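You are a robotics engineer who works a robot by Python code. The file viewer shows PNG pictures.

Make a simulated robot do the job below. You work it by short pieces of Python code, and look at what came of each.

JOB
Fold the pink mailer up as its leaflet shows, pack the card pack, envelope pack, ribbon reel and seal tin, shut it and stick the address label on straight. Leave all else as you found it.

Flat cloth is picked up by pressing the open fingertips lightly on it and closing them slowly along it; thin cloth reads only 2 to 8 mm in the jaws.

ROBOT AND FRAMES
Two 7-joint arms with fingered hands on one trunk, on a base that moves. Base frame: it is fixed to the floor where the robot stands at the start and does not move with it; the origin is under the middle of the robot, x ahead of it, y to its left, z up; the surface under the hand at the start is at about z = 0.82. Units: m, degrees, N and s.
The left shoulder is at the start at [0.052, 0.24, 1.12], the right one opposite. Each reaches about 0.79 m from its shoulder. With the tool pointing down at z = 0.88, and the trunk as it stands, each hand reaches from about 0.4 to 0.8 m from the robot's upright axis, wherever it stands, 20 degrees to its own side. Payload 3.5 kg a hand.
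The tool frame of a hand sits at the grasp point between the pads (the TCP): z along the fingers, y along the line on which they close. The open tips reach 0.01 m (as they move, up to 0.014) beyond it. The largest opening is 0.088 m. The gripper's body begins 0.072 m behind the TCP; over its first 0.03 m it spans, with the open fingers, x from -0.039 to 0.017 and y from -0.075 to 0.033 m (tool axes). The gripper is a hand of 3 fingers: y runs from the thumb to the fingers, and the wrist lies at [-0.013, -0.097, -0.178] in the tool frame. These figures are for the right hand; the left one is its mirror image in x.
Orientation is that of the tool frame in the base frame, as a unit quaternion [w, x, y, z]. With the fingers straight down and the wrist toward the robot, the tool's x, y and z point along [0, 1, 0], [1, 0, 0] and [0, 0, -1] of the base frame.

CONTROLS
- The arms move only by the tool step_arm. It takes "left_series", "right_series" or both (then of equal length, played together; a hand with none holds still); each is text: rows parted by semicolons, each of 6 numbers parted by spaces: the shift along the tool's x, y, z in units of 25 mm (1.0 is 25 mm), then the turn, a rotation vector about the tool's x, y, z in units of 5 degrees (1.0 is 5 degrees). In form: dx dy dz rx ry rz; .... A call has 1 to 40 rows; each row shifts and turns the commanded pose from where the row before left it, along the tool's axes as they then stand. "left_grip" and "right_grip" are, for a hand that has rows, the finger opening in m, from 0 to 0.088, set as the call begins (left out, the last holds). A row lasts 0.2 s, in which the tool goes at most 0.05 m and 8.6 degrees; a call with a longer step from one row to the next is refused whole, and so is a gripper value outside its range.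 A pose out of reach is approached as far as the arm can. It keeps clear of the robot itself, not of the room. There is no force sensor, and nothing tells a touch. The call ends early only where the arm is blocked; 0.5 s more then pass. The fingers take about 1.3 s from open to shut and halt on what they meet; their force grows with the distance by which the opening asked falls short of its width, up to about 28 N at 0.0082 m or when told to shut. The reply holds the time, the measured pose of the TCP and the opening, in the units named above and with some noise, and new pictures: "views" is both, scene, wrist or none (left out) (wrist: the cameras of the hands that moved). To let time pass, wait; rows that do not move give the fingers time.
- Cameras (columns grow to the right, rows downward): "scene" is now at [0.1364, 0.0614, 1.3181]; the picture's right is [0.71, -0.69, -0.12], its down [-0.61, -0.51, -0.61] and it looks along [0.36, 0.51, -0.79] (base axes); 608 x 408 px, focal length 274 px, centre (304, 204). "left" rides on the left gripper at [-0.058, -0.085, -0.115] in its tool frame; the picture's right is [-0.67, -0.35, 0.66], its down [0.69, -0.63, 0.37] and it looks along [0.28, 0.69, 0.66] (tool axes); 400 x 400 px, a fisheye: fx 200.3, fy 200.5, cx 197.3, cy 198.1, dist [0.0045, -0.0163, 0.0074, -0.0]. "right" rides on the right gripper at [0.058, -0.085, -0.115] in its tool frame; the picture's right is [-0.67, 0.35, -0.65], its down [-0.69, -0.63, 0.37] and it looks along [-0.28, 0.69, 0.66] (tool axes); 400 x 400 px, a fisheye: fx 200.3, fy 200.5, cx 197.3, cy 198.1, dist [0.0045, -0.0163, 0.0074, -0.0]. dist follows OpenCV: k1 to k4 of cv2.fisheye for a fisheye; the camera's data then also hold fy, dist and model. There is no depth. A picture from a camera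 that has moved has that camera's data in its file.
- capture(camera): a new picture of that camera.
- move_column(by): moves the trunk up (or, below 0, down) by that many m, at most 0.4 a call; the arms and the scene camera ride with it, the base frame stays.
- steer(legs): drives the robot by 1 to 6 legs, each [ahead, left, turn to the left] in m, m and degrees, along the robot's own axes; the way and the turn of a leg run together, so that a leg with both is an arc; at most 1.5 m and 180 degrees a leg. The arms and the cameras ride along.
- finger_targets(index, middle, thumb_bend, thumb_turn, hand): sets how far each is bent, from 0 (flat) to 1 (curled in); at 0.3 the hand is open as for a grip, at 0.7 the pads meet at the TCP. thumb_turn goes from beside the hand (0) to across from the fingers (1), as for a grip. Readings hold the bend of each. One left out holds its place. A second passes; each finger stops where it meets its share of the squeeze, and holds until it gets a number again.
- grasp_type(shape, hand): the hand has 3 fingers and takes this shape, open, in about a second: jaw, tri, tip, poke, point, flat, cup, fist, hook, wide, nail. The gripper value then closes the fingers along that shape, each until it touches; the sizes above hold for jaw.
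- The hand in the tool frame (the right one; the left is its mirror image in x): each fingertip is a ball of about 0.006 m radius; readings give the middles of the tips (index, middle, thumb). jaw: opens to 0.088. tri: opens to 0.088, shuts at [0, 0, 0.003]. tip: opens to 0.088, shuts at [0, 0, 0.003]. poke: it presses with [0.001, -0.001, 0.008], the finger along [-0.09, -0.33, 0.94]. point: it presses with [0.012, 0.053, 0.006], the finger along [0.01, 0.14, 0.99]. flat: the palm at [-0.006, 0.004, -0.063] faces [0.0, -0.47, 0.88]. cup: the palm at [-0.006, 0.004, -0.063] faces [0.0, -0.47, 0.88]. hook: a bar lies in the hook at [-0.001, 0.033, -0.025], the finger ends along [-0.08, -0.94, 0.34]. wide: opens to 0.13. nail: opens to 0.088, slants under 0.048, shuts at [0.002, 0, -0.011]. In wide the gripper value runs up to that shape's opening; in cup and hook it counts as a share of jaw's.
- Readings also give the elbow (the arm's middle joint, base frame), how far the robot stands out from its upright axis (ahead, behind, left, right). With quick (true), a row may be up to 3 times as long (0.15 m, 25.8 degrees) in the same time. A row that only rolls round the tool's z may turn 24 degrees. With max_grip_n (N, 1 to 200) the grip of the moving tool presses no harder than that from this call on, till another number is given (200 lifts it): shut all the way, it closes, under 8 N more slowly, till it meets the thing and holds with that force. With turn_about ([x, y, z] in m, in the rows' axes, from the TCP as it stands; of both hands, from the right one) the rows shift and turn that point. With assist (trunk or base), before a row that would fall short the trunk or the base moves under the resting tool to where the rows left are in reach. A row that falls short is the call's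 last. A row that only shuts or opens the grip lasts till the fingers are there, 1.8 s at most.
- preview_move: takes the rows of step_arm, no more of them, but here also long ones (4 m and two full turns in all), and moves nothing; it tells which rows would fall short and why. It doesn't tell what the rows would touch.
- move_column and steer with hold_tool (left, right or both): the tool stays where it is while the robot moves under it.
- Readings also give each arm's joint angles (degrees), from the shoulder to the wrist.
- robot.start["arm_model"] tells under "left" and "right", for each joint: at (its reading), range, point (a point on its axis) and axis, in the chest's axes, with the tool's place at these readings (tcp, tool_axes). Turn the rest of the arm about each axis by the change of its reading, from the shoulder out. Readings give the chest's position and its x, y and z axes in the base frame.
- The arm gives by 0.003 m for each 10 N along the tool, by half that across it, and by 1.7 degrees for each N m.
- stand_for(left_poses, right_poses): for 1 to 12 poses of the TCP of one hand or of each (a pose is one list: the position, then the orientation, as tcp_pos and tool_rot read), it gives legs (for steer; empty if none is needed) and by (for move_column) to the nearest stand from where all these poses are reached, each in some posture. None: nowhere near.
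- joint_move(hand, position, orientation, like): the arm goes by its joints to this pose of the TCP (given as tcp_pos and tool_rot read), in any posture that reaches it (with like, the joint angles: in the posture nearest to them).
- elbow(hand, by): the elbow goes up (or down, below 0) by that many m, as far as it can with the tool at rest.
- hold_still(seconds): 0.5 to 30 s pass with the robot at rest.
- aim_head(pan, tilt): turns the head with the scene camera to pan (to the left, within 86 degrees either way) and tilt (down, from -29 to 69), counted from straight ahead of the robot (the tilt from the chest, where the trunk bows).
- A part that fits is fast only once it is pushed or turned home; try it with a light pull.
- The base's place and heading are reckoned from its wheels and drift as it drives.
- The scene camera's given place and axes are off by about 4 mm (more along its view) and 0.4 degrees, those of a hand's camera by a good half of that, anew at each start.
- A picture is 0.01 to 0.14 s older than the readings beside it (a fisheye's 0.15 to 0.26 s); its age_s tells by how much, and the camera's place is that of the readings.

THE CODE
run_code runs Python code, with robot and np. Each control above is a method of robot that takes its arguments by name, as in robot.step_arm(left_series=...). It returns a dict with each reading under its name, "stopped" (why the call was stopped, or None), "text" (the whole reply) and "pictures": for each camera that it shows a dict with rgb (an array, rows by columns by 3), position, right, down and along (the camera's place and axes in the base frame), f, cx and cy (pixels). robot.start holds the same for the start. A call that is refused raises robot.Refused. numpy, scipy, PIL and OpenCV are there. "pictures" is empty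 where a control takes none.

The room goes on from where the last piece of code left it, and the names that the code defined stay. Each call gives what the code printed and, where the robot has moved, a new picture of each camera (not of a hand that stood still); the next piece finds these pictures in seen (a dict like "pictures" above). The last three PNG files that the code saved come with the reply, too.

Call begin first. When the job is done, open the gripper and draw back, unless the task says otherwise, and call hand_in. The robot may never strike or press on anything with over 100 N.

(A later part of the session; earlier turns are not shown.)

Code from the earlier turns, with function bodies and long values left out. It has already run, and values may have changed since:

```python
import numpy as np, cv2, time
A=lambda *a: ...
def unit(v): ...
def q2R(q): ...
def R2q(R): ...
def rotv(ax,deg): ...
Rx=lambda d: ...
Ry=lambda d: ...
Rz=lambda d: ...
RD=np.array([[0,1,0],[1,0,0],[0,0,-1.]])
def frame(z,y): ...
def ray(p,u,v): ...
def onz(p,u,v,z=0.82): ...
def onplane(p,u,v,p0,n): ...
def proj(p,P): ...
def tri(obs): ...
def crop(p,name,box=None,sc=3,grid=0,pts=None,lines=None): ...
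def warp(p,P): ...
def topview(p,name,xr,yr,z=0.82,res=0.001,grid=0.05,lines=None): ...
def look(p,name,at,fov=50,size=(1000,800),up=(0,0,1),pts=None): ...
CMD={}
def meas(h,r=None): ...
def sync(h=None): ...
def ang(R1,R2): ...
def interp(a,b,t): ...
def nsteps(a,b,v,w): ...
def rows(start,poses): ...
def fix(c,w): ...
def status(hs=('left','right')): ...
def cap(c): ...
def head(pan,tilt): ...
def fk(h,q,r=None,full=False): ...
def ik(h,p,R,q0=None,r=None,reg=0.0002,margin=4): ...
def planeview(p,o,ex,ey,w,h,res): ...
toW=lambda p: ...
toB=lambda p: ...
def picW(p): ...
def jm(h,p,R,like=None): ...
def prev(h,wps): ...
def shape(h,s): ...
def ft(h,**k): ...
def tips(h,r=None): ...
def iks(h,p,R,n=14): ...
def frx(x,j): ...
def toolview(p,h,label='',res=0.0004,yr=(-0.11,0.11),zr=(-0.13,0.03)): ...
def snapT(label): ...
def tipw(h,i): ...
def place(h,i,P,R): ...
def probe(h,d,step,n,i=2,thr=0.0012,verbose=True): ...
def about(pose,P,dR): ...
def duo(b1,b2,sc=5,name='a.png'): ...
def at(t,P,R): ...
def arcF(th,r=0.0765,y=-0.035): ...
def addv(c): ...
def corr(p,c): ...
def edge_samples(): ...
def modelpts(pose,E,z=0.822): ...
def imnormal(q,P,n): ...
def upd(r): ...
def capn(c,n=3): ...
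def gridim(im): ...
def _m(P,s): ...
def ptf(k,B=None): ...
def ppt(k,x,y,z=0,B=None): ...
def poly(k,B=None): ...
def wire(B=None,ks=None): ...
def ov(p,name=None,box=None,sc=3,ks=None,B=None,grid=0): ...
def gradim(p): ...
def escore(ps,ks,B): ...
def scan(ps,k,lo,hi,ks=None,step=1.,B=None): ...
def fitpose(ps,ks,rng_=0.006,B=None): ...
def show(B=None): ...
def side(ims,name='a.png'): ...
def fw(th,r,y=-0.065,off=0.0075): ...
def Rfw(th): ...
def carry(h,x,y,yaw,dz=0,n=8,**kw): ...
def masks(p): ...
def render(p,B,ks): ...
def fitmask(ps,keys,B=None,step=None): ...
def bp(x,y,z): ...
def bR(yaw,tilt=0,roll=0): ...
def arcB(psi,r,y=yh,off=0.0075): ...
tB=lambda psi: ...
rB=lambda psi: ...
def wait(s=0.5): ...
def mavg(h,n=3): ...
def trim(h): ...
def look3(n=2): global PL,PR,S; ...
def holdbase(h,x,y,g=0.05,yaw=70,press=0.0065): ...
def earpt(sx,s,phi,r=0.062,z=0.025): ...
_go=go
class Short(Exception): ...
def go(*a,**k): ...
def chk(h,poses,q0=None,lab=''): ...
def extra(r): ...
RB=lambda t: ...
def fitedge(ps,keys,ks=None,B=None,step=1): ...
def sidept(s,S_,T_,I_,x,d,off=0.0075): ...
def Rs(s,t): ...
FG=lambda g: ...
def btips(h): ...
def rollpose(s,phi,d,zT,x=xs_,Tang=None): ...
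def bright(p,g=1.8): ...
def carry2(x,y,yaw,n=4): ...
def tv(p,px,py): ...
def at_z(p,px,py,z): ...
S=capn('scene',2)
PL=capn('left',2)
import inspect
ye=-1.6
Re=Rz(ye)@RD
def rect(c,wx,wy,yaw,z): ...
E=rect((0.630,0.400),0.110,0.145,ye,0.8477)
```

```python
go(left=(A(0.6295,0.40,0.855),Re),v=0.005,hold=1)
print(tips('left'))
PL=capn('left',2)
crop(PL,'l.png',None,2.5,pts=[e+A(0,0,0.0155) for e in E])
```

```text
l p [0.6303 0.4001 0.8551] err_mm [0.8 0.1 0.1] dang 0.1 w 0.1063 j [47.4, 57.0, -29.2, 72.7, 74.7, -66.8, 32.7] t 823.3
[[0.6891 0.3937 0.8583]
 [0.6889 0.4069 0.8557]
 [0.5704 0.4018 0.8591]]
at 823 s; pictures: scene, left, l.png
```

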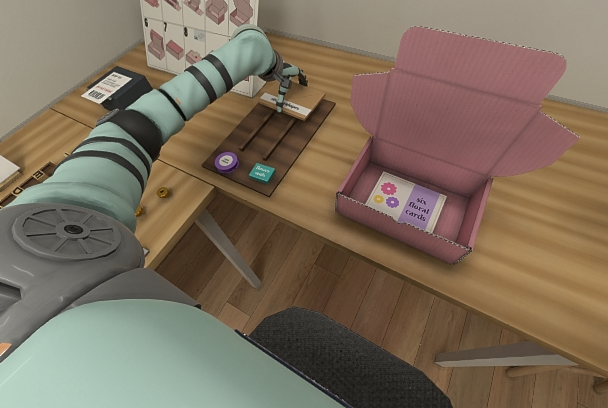

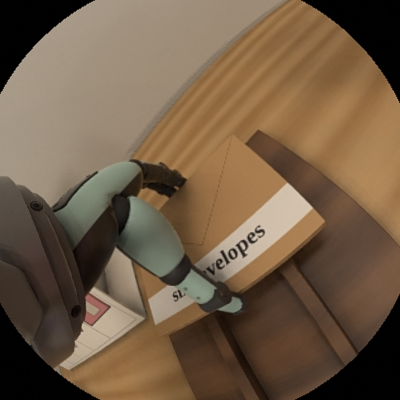

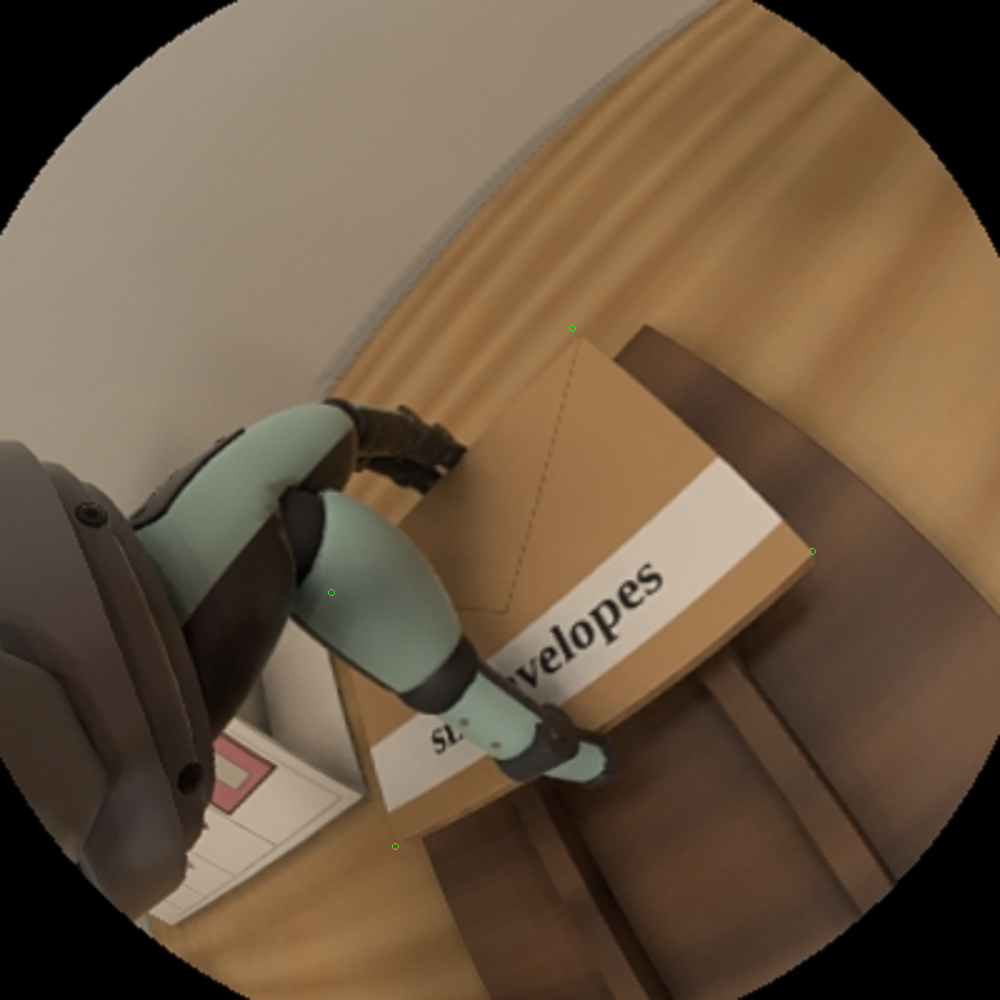

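```python
go(left=[(A(0.6295,0.40,0.90),Re),(A(0.54,0.39,0.93),Re),(A(0.45,0.36,0.932),Re),(A(0.45,0.10,0.932),Re),(bp(0.0,0,0.11),bR(0))],v=0.02)
trim('left')
head(5,58)
look3()
print(btips('left'))
ov(PL,'l.png',None,2.5)
ov(S,'s.png',(150,0,450,230),4)
```

```text
l p [0.4678 0.0284 0.931 ] err_mm [-0.8 -1.5 -0.5] dang 0.3 w 0.1062 j [68.7, 33.0, -55.9, 117.0, 80.2, -127.6, 124.3] t 830.3
trim left [-0.8 -1.5 -0.5] 0.31
[[ 0.0596 -0.0042  0.1138]
 [ 0.0597  0.0102  0.1126]
 [-0.0583  0.0006  0.1147]]
at 832 s; pictures: scene, left, l.png, s.png
```

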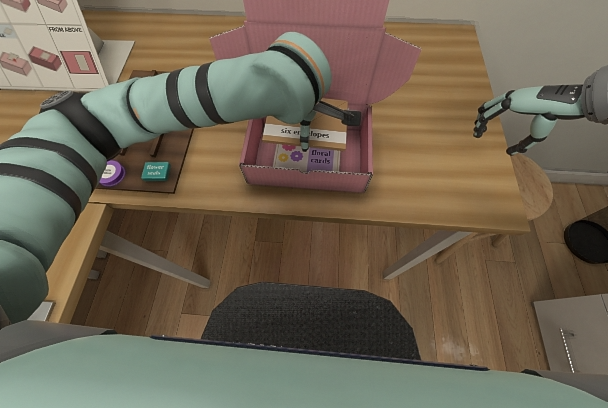

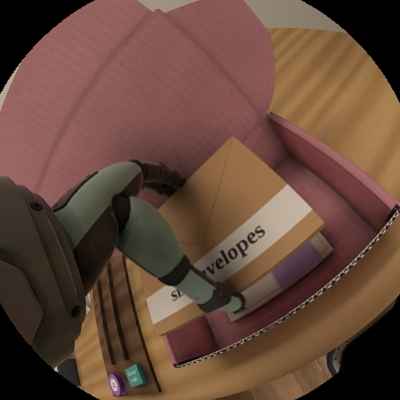

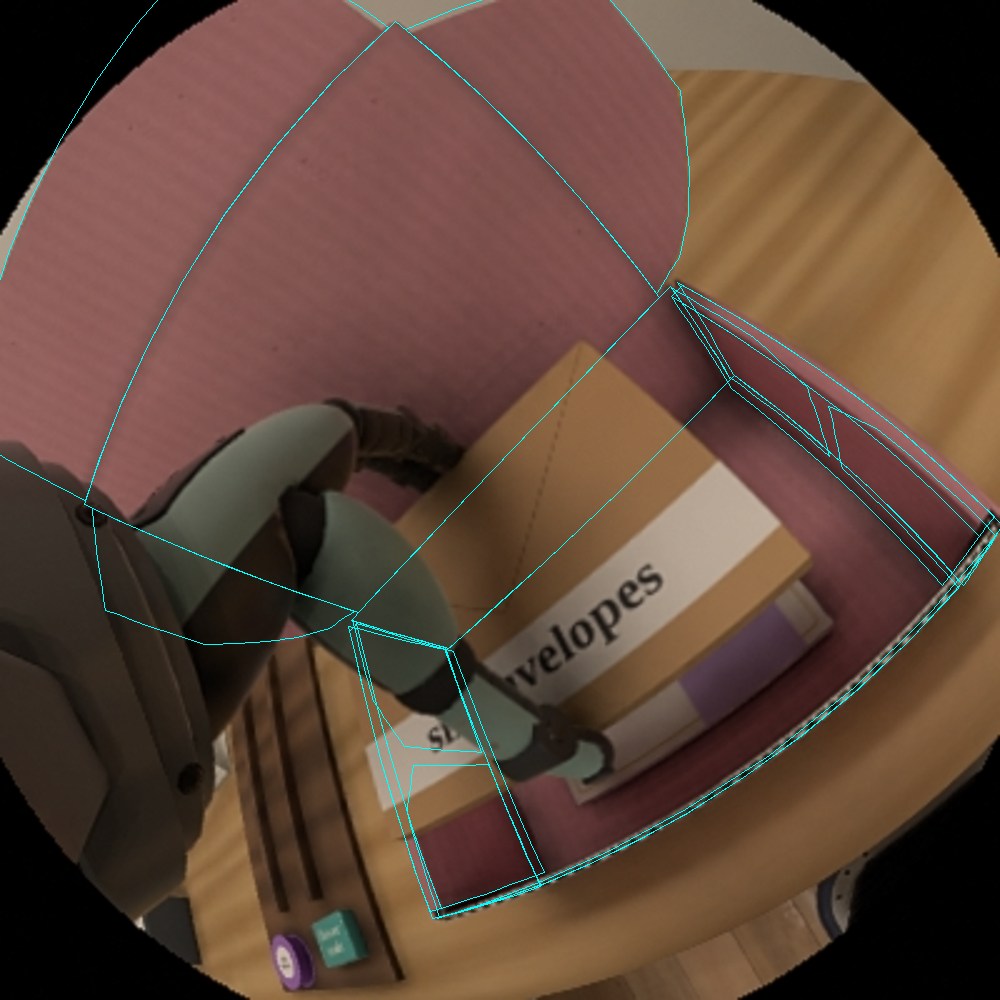

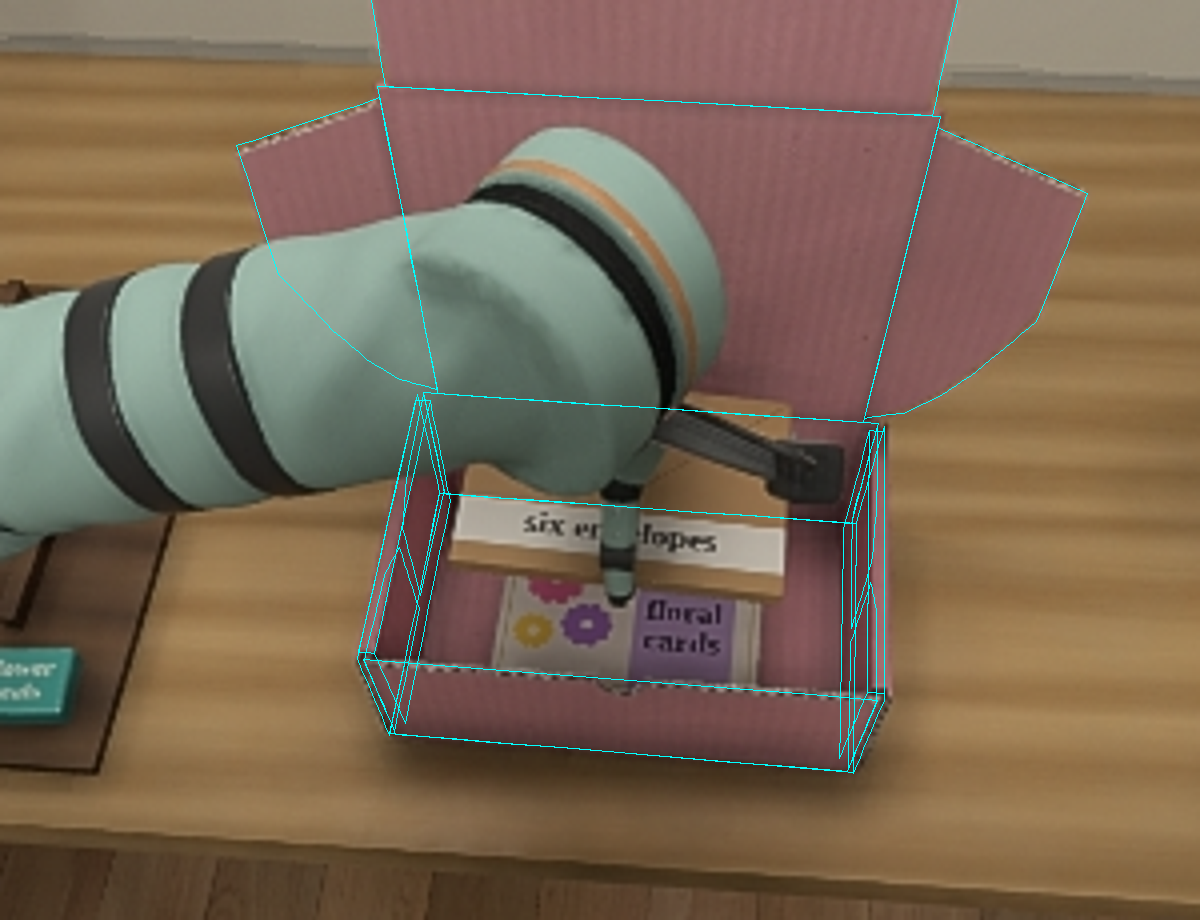

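```python
go(left=(bp(0.003,0,0.04),bR(0)),v=0.012)
trim('left')
print(btips('left'))
go(left=(bp(0.003,0,0.0135),bR(0)),v=0.005,hold=1)
print(btips('left'))
PL=capn('left',2)
ov(PL,'l.png',None,2.5)
```

```text
l p [0.4733 0.031  0.8621] err_mm [1.6 1.1 0.6] dang 0.3 w 0.1065 j [61.5, 31.4, -60.7, 112.5, 64.4, -116.7, 117.4] t 833.8
trim left [1.6 1.1 0.6] 0.28
[[ 0.0621 -0.0045  0.0425]
 [ 0.0626  0.0092  0.0403]
 [-0.057   0.0012  0.0427]]
l p [0.4708 0.0308 0.8361] err_mm [-0.8  0.9  1.1] dang 0.3 w 0.1064 j [59.1, 30.9, -62.6, 110.7, 59.1, -112.1, 115.5] t 835.8
[[ 0.0611 -0.0037  0.0179]
 [ 0.0608  0.0099  0.0161]
 [-0.0572  0.0007  0.0187]]
at 836 s; pictures: scene, left, l.png
```

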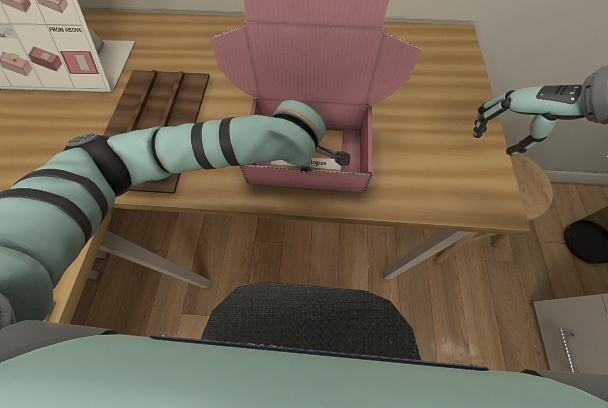

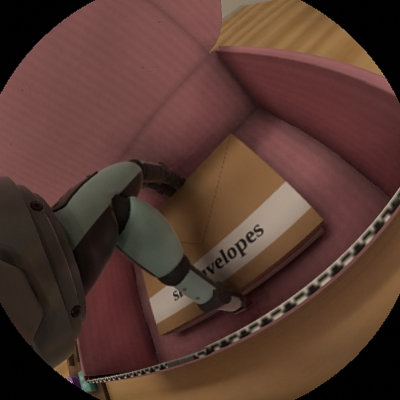

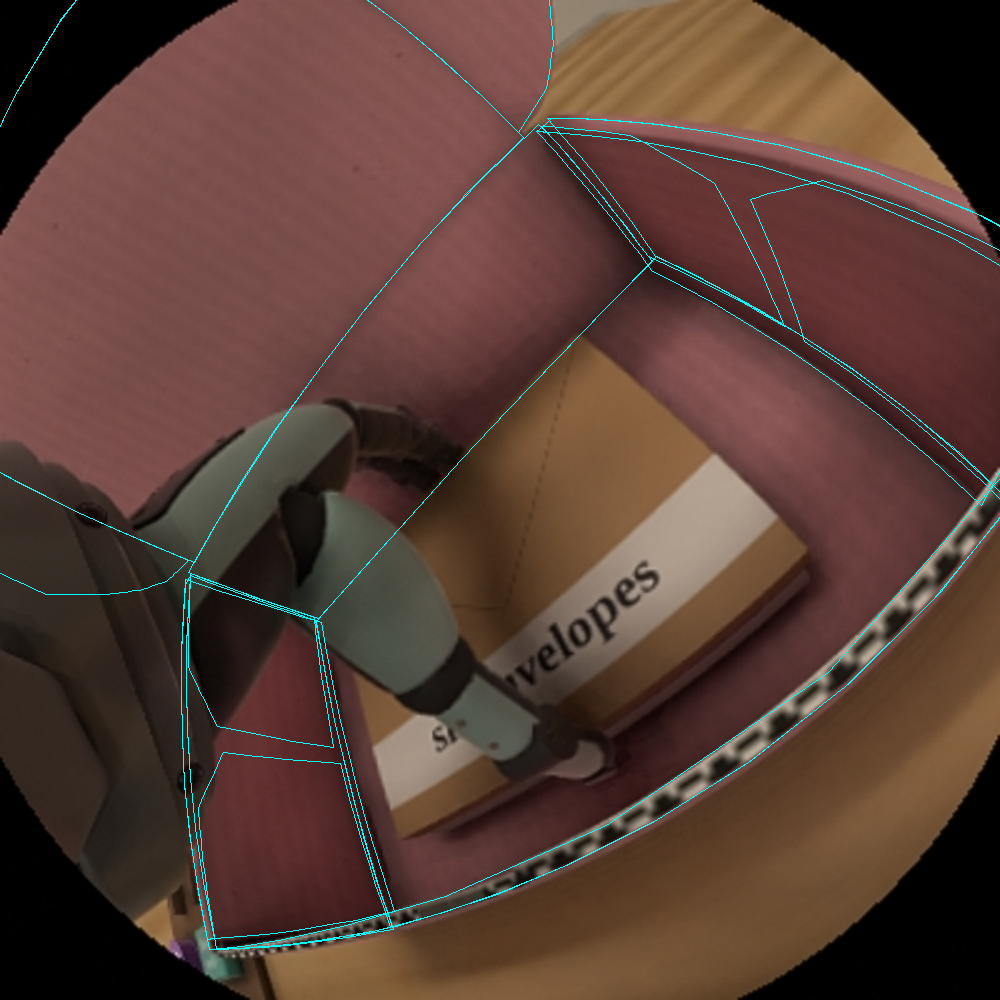

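```python
go(left=(bp(0.003,0,0.0125),bR(0)),v=0.003)
go(left=(None,None),lg=0.117,hold=4)
print(btips('left'))
go(left=[(bp(0.003,0,0.035),bR(0)),(bp(-0.003,0,0.115),bR(0))],v=0.012)
look3()
ov(PL,'l.png',None,2.5)
```

```text
l p [0.4709 0.0308 0.8357] err_mm [-0.7  0.9  1.7] dang 0.3 w 0.1066 j [59.1, 30.9, -62.6, 110.6, 59.0, -112.0, 115.5] t 836.2
l p [0.4709 0.0307 0.8334] err_mm [-0.8  0.8 -0.6] dang 0.2 w 0.1185 j [58.9, 30.9, -62.8, 110.6, 58.7, -111.8, 115.5] t 838.1
[[ 0.0663 -0.0042  0.0191]
 [ 0.0666  0.0097  0.0181]
 [-0.0607  0.0008  0.0194]]
l p [0.4651 0.0302 0.936 ] err_mm [-0.6  0.2 -0.5] dang 0.3 w 0.1184 j [68.5, 32.8, -55.0, 118.0, 81.8, -130.2, 126.2] t 840.3
at 840 s; pictures: scene, left, l.png
```

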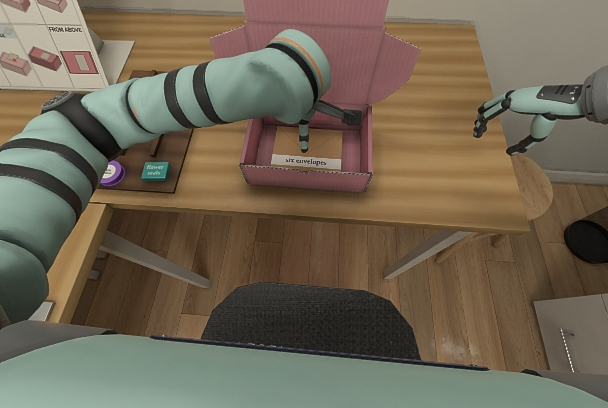

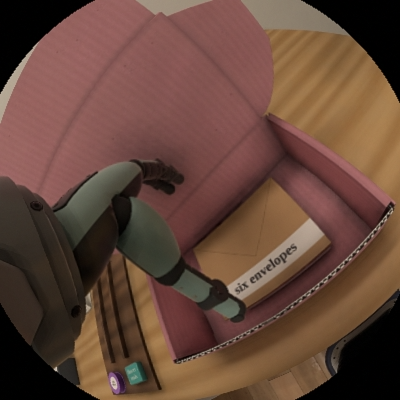

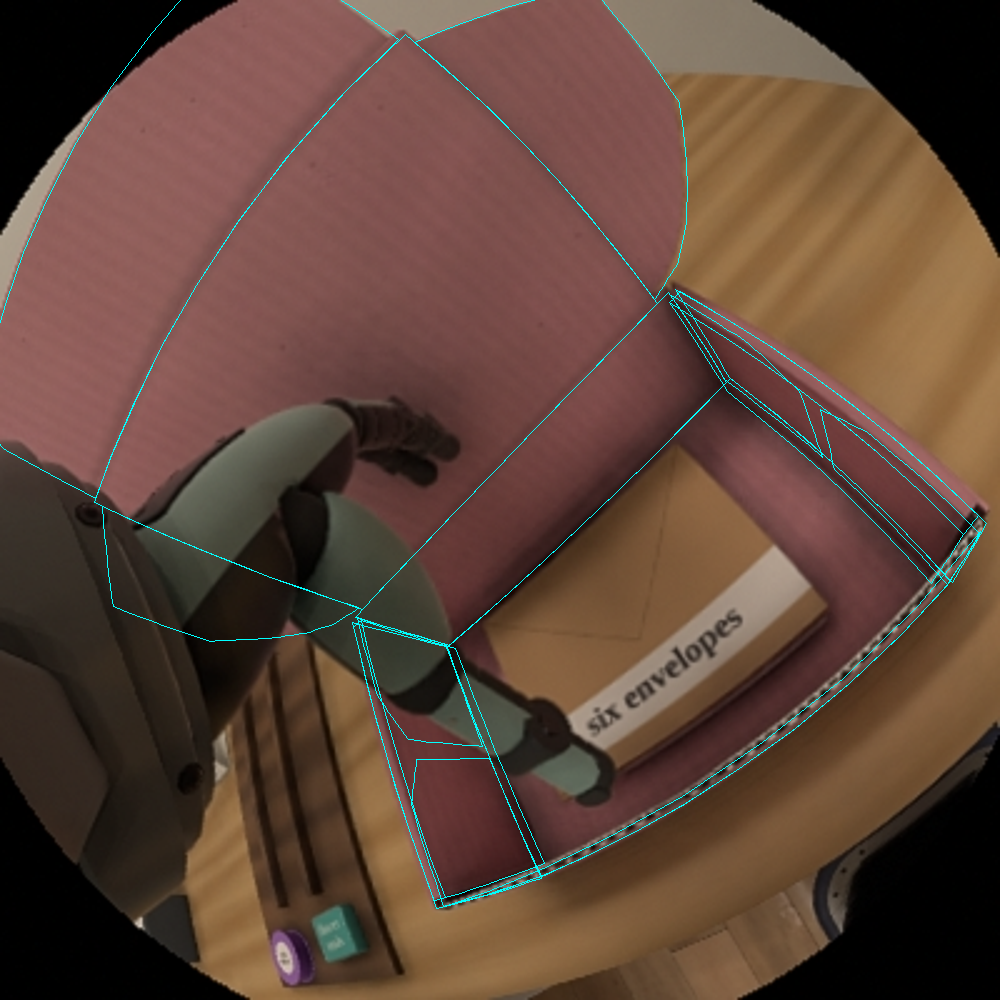

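```python
Rr=Rz(30)@RD
print(prev('left',[(A(0.44,0.10,0.95),Rz(5)@RD),(A(0.40,0.40,0.94),Rr),(A(0.385,0.4394,0.89),Rr),(A(0.385,0.4394,0.836),Rr)]))
go(left=[(A(0.44,0.10,0.95),Rz(5)@RD),(A(0.40,0.40,0.94),Rr)],v=0.035)
shape('left','jaw'); wait(1)
go(left=(A(0.385,0.4394,0.885),Rr),lg=0.075,v=0.02,hold=2)
trim('left')
head(30,55)
look3()
circ=lambda c,r,z,n=16:[A(c[0]+r*np.cos(t),c[1]+r*np.sin(t),z) for t in np.arange(n)*2*np.pi/n]
print(tips('left'))
crop(PL,'l.png',None,2.5,pts=circ((0.385,0.4394),0.027,0.842)+rect((0.3975,0.3447),0.040,0.049,4,0.840))
topview(PL,'t.png',(0.32,0.50),(0.29,0.50),z=0.842,res=0.00025,grid=0.02)
```

```text
every row is in reach
True
l p [0.4    0.4006 0.9378] err_mm [ 0.   0.6 -2.2] dang 0.3 w 0.1184 j [7.7, 103.8, -11.3, 133.9, 74.5, -78.3, 111.2] t 843.2
l p [0.3841 0.4397 0.885 ] err_mm [-0.9  0.3  0. ] dang 0.1 w 0.0749 j [-5.4, 107.0, -13.7, 129.8, 57.5, -61.8, 112.2] t 847.0
trim left [-0.9  0.3  0. ] 0.14
[[0.424  0.4577 0.882 ]
 [0.4172 0.4693 0.8813]
 [0.3456 0.4176 0.882 ]]
at 849 s; pictures: scene, left, l.png, t.png
```

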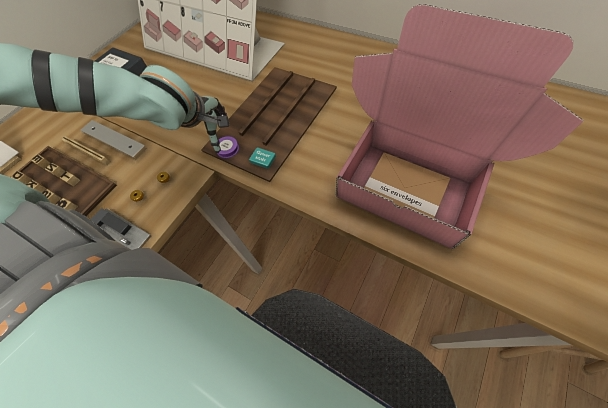

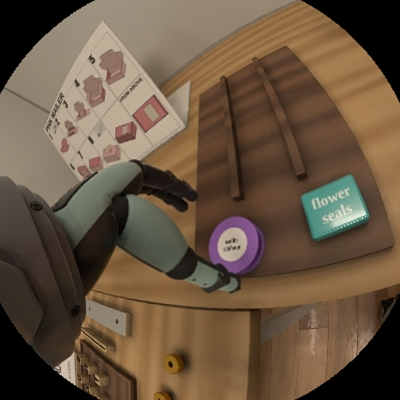

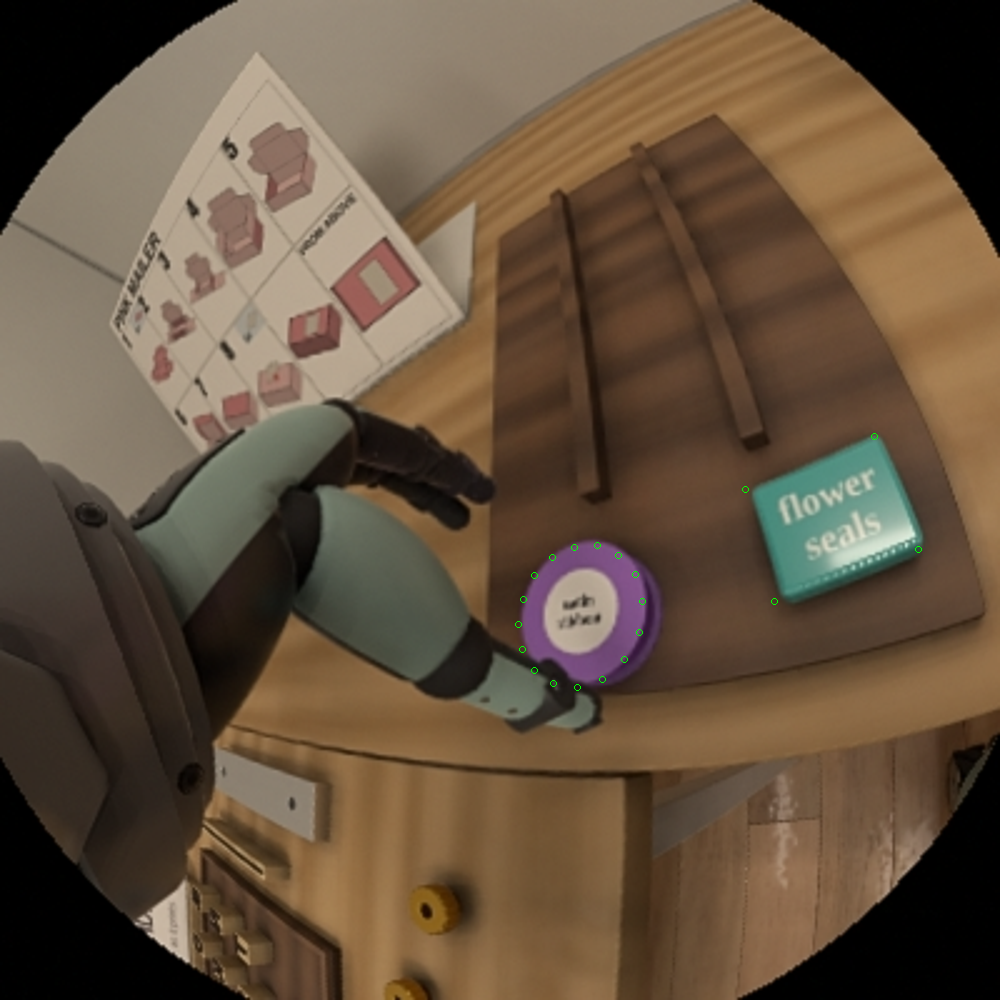

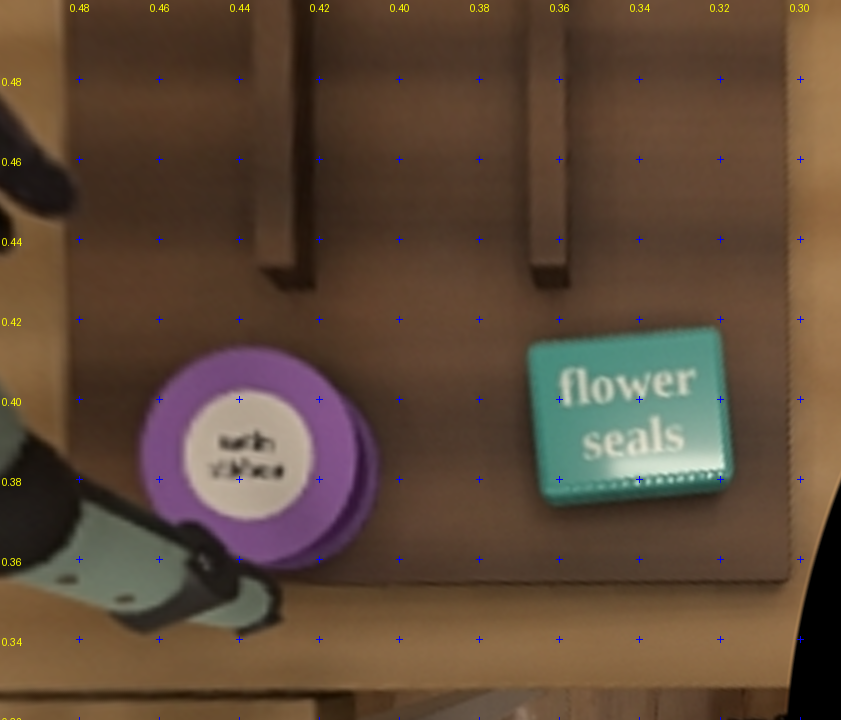

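```python
go(left=(A(0.386,0.4385,0.8375),Rr),v=0.01)
print(tips('left'))
go(left=(None,None),lg=0.04,max_grip_n=10,hold=6)
print(tips('left'))
go(left=(A(0.386,0.4385,0.86),Rr),v=0.008,hold=1)
PL=capn('left',2)
crop(PL,'l.png',None,2.5)
```

```text
l p [0.3853 0.4386 0.8368] err_mm [-0.7  0.1 -0.7] dang 0.3 w 0.0746 j [-0.7, 92.2, -19.4, 126.6, 51.7, -69.3, 108.3] t 850.1
[[0.4252 0.4566 0.8341]
 [0.4185 0.4682 0.8334]
 [0.3468 0.4164 0.8337]]
l p [0.3866 0.4391 0.8374] err_mm [ 0.6  0.6 -0.1] dang 0.3 w 0.0471 j [-0.8, 92.2, -19.3, 126.6, 51.7, -69.2, 108.3] t 852.2
[[0.4155 0.4494 0.8337]
 [0.4084 0.4619 0.835 ]
 [0.3601 0.4233 0.8357]]
l p [0.3852 0.4389 0.8578] err_mm [-0.8  0.4 -2.2] dang 0.1 w 0.047 j [-2.3, 97.5, -16.6, 128.2, 55.0, -67.5, 109.3] t 853.1
at 853 s; pictures: scene, left, l.png
```

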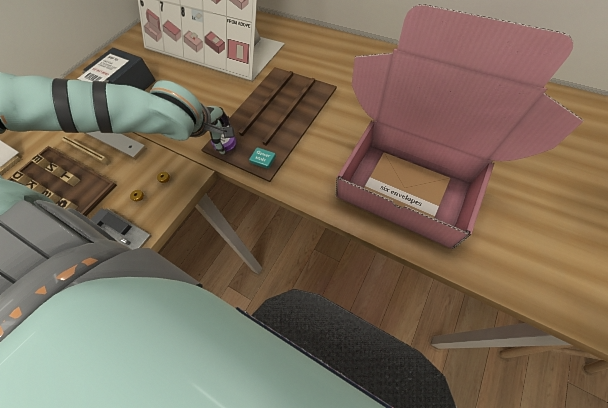

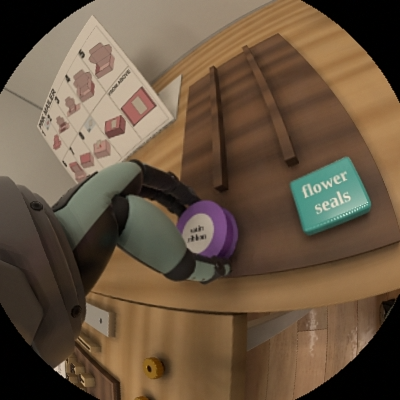

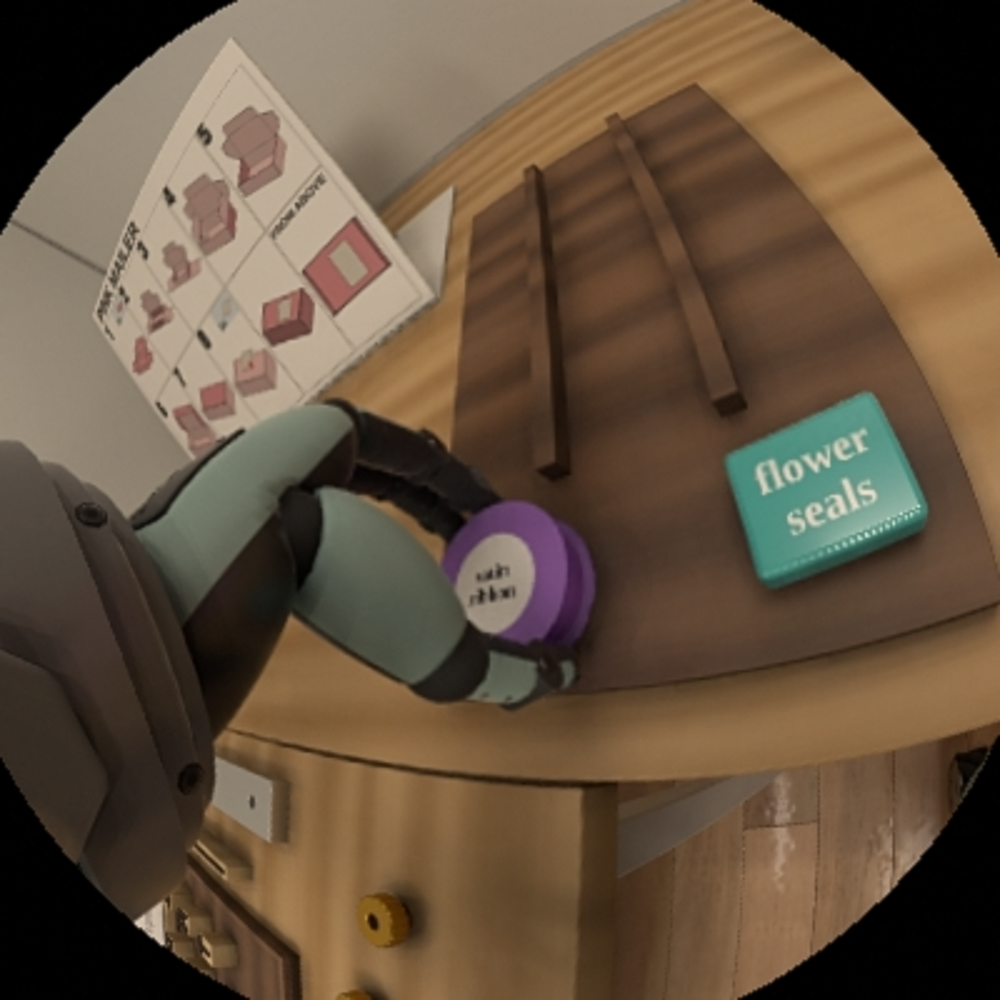

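```python
go(left=[(A(0.39,0.43,0.93),Rr),(A(0.43,0.20,0.935),Rz(5)@RD),(bp(0.006,0.033,0.113),bR(0)),(bp(0.008,0.033,0.055),bR(0))],v=0.025)
trim('left')
go(left=(bp(0.008,0.033,0.0325),bR(0)),v=0.005,hold=1)
print(btips('left'))
PL=capn('left',2)
ov(PL,'l.png',None,2.5)
```

```text
l p [0.4785 0.0634 0.8745] err_mm [ 1.4  0.6 -2. ] dang 0.2 w 0.0474 j [58.3, 36.0, -55.1, 116.1, 66.0, -116.8, 112.8] t 859.0
trim left [ 1.4  0.6 -2. ] 0.2
l p [0.4765 0.0631 0.8552] err_mm [-0.6  0.3  1.2] dang 0.2 w 0.0474 j [56.4, 35.2, -56.7, 114.7, 61.7, -113.8, 111.5] t 860.8
[[ 0.0362  0.0286  0.0304]
 [ 0.0377  0.0422  0.0313]
 [-0.0229  0.0331  0.0303]]
at 861 s; pictures: scene, left, l.png
```

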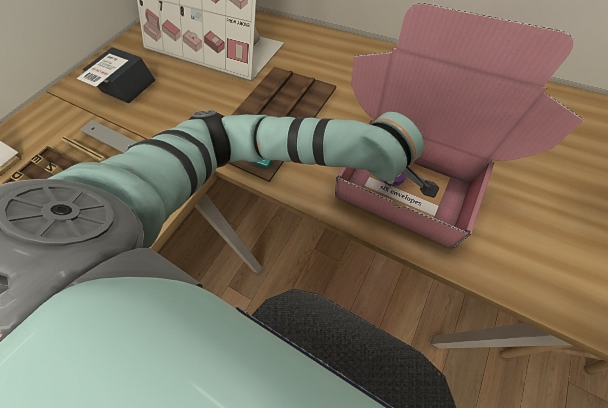

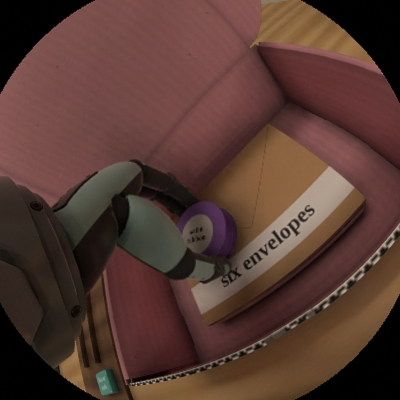

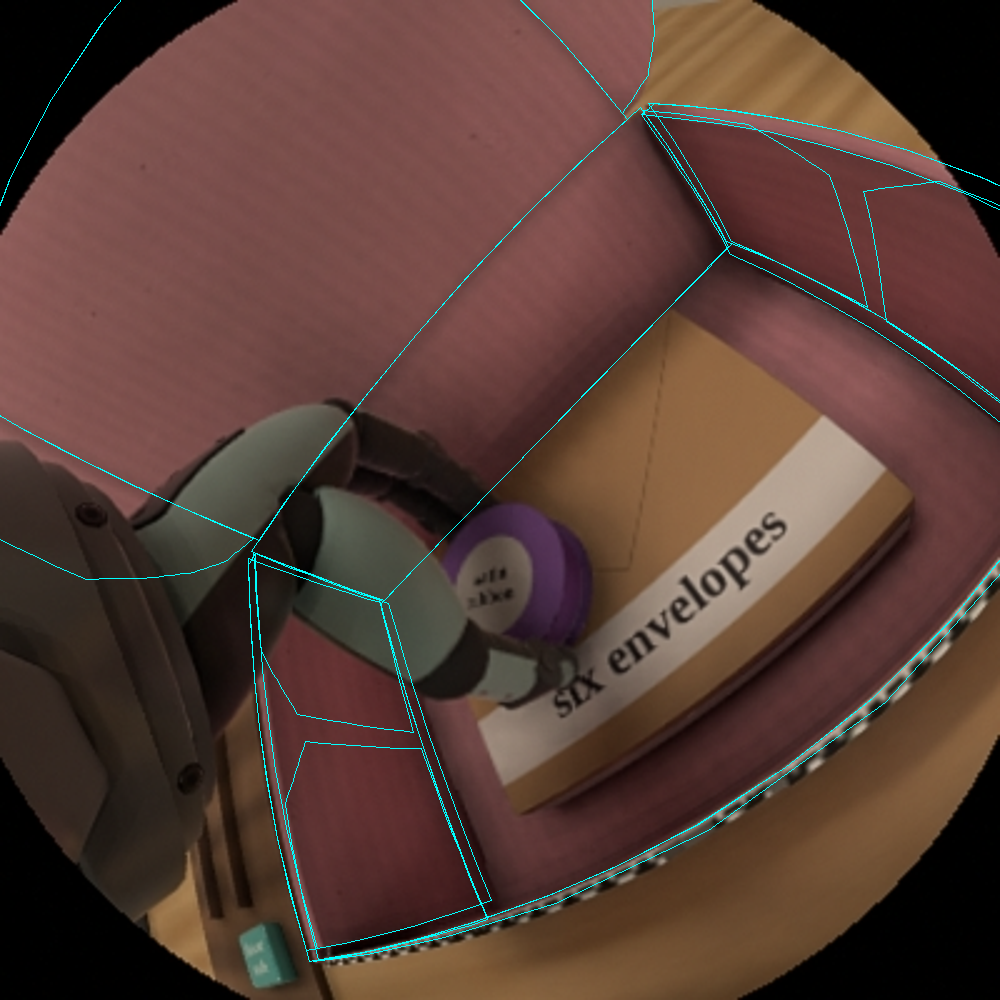

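```python
go(left=(bp(0.008,0.033,0.031),bR(0)),v=0.003)
go(left=(None,None),lg=0.07,hold=4)
go(left=[(bp(0.008,0.033,0.06),bR(0)),(bp(0.0,0.033,0.115),bR(0))],v=0.015)
PL=capn('left',2); ov(PL,'l.png',None,2)
Rt=Rz(4)@RD
print(prev('left',[(A(0.42,0.20,0.94),Rt),(A(0.396,0.3435,0.93),Rt),(A(0.396,0.3435,0.8365),Rt)]))
go(left=[(A(0.42,0.20,0.94),Rt),(A(0.396,0.3435,0.93),Rt),(A(0.396,0.3435,0.87),Rt)],lg=0.056,v=0.025)
trim('left')
PL=capn('left',2)
print(tips('left'))
crop(PL,'l2.png',None,2.5,pts=rect((0.396,0.3435),0.040,0.049,4,0.840))
```

```text
l p [0.4756 0.0637 0.8534] err_mm [-1.5  0.9  0.9] dang 0.3 w 0.0474 j [56.2, 35.3, -56.8, 114.6, 61.4, -113.4, 111.3] t 861.3
l p [0.4756 0.0635 0.8535] err_mm [-1.6  0.7  1. ] dang 0.2 w 0.0716 j [56.2, 35.3, -56.8, 114.6, 61.4, -113.4, 111.3] t 863.3
l p [0.4684 0.0627 0.9372] err_mm [-0.7 -0.2  0.7] dang 0.3 w 0.0716 j [64.7, 37.3, -51.3, 120.9, 81.0, -128.7, 121.6] t 864.9
every row is in reach
True
l p [0.3952 0.3441 0.8701] err_mm [-0.8  0.6  0.1] dang 0.4 w 0.0569 j [3.3, 80.6, -10.5, 134.5, 62.0, -74.9, 80.1] t 868.2
trim left [-0.8  0.6  0.1] 0.39
[[0.4314 0.3398 0.8657]
 [0.4295 0.3546 0.8661]
 [0.362  0.3403 0.8672]]
at 869 s; pictures: scene, left, l.png, l2.png
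```

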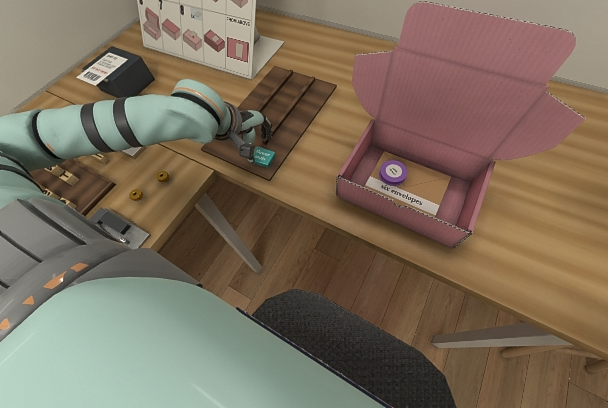

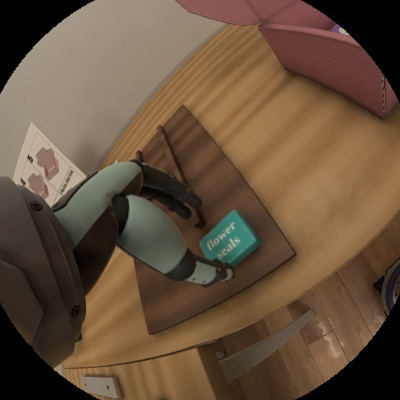

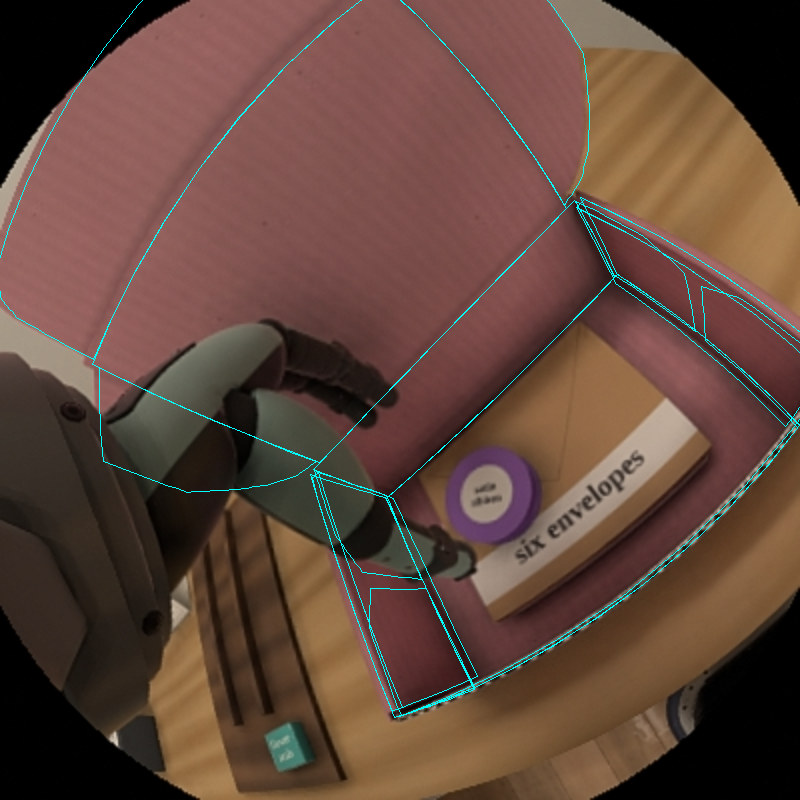

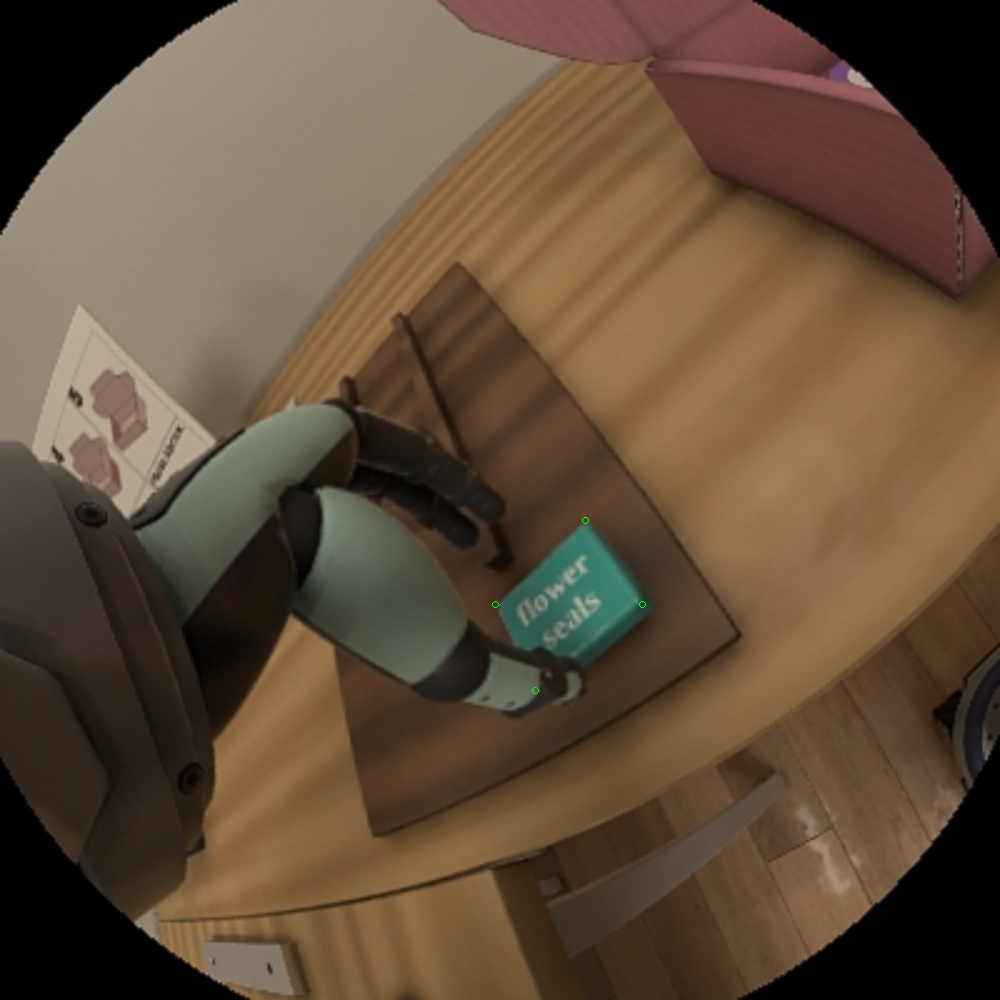

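```python
go(left=(A(0.3945,0.3405,0.86),Rt),lg=0.052,v=0.01,hold=2)
go(left=(A(0.3945,0.3405,0.837),Rt),v=0.007)
print(tips('left'))
go(left=(None,None),lg=0.028,max_grip_n=10,hold=6)
print(tips('left')); zt=meas('left')[0][2]
go(left=(A(0.3945,0.3405,0.86),Rt),v=0.008,hold=1)
PL=capn('left',2)
crop(PL,'l.png',None,2)
```

```text
l p [0.3948 0.3413 0.8614] err_mm [0.3 0.8 1.4] dang 0.5 w 0.0517 j [4.5, 78.6, -13.0, 134.4, 60.2, -76.8, 81.2] t 870.1
l p [0.3937 0.3409 0.8388] err_mm [-0.8  0.4  1.8] dang 0.4 w 0.0524 j [4.0, 75.2, -15.6, 132.5, 55.5, -75.6, 79.9] t 871.2
[[0.4258 0.3389 0.8351]
 [0.425  0.3526 0.8357]
 [0.3617 0.3381 0.8365]]
l p [0.3939 0.3413 0.8388] err_mm [-0.6  0.8  1.8] dang 0.4 w 0.0355 j [3.9, 75.3, -15.5, 132.4, 55.6, -75.4, 79.7] t 873.2
[[0.4179 0.3373 0.8352]
 [0.4168 0.3536 0.8359]
 [0.3703 0.3395 0.8372]]
l p [0.3938 0.3398 0.8606] err_mm [-0.7 -0.7  0.6] dang 0.6 w 0.0355 j [4.5, 78.6, -13.0, 134.3, 60.1, -76.7, 81.2] t 874.4
at 874 s; pictures: scene, left, l.png
```

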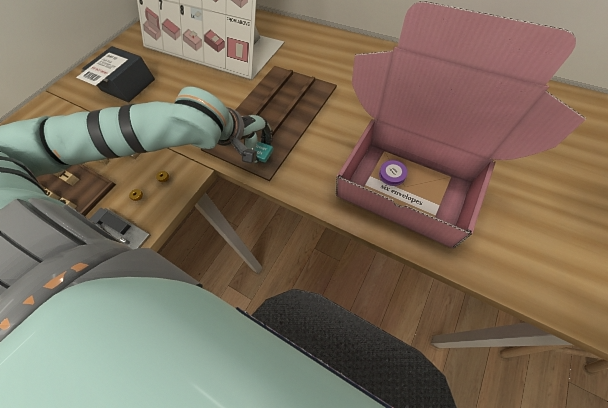

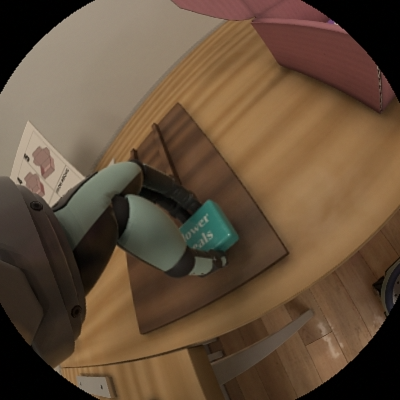

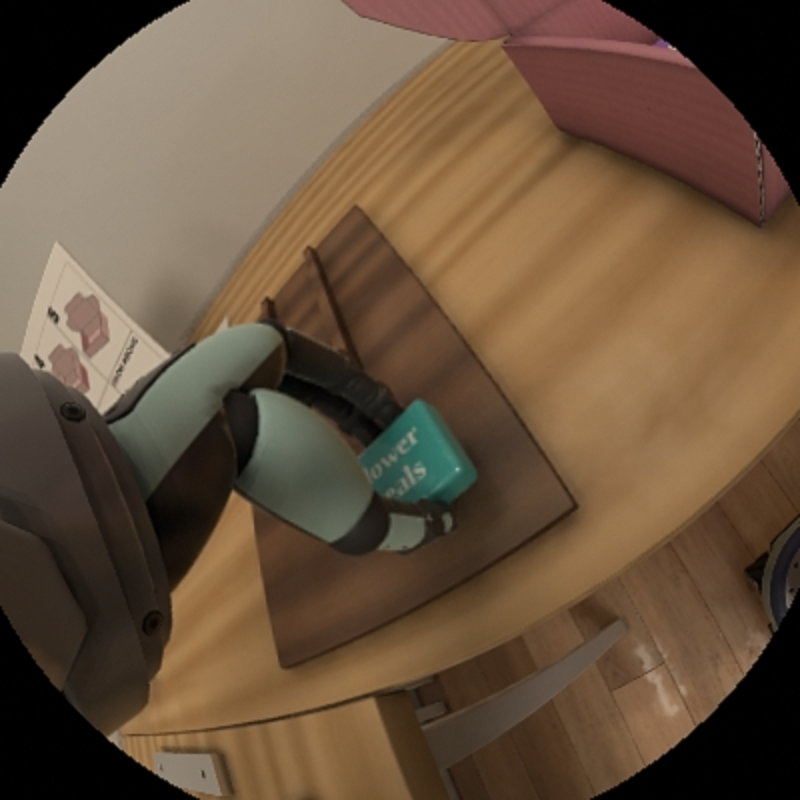

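```python
Rb=bR(-5)
print(prev('left',[(A(0.40,0.34,0.93),Rt),(A(0.43,0.20,0.935),Rz(0)@RD),(bp(0.006,-0.033,0.113),Rb),(bp(0.008,-0.033,0.033),Rb)]))
go(left=[(A(0.40,0.34,0.93),Rt),(A(0.43,0.20,0.935),Rz(0)@RD),(bp(0.006,-0.033,0.113),Rb),(bp(0.008,-0.033,0.055),Rb)],v=0.025)
trim('left')
go(left=(bp(0.008,-0.033,0.0325),Rb),v=0.004,hold=1)
print(btips('left'))
PL=capn('left',2)
ov(PL,'l.png',None,2)
go(left=(None,None),lg=0.055,hold=4)
go(left=[(bp(0.008,-0.033,0.06),Rb),(bp(0.0,-0.02,0.115),Rb)],v=0.015)
PL=capn('left',2); ov(PL,'l2.png',None,2)
```

```text
every row is in reach
True
l p [ 0.4765 -0.0034  0.8748] err_mm [ 0.4 -0.2 -1.7] dang 0.5 w 0.0356 j [63.7, 26.2, -58.7, 108.2, 65.4, -116.1, 111.5] t 879.1
trim left [ 0.4 -0.2 -1.7] 0.47
l p [ 0.478  -0.0038  0.8531] err_mm [ 1.8 -0.6 -0.9] dang 0.4 w 0.0356 j [61.6, 26.1, -60.5, 107.2, 60.4, -112.2, 110.0] t 881.6
[[ 0.0322 -0.041   0.0285]
 [ 0.0345 -0.025   0.0289]
 [-0.0138 -0.0316  0.0298]]
l p [ 0.478  -0.0038  0.8532] err_mm [ 1.8 -0.6 -0.8] dang 0.4 w 0.0538 j [61.6, 26.1, -60.5, 107.2, 60.4, -112.2, 110.0] t 883.6
l p [0.469  0.011  0.9377] err_mm [0.7 1.1 1.2] dang 0.3 w 0.0539 j [68.1, 29.4, -53.5, 115.2, 78.6, -127.4, 118.3] t 885.2
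at 885 s; pictures: scene, left, l.png, l2.png
```

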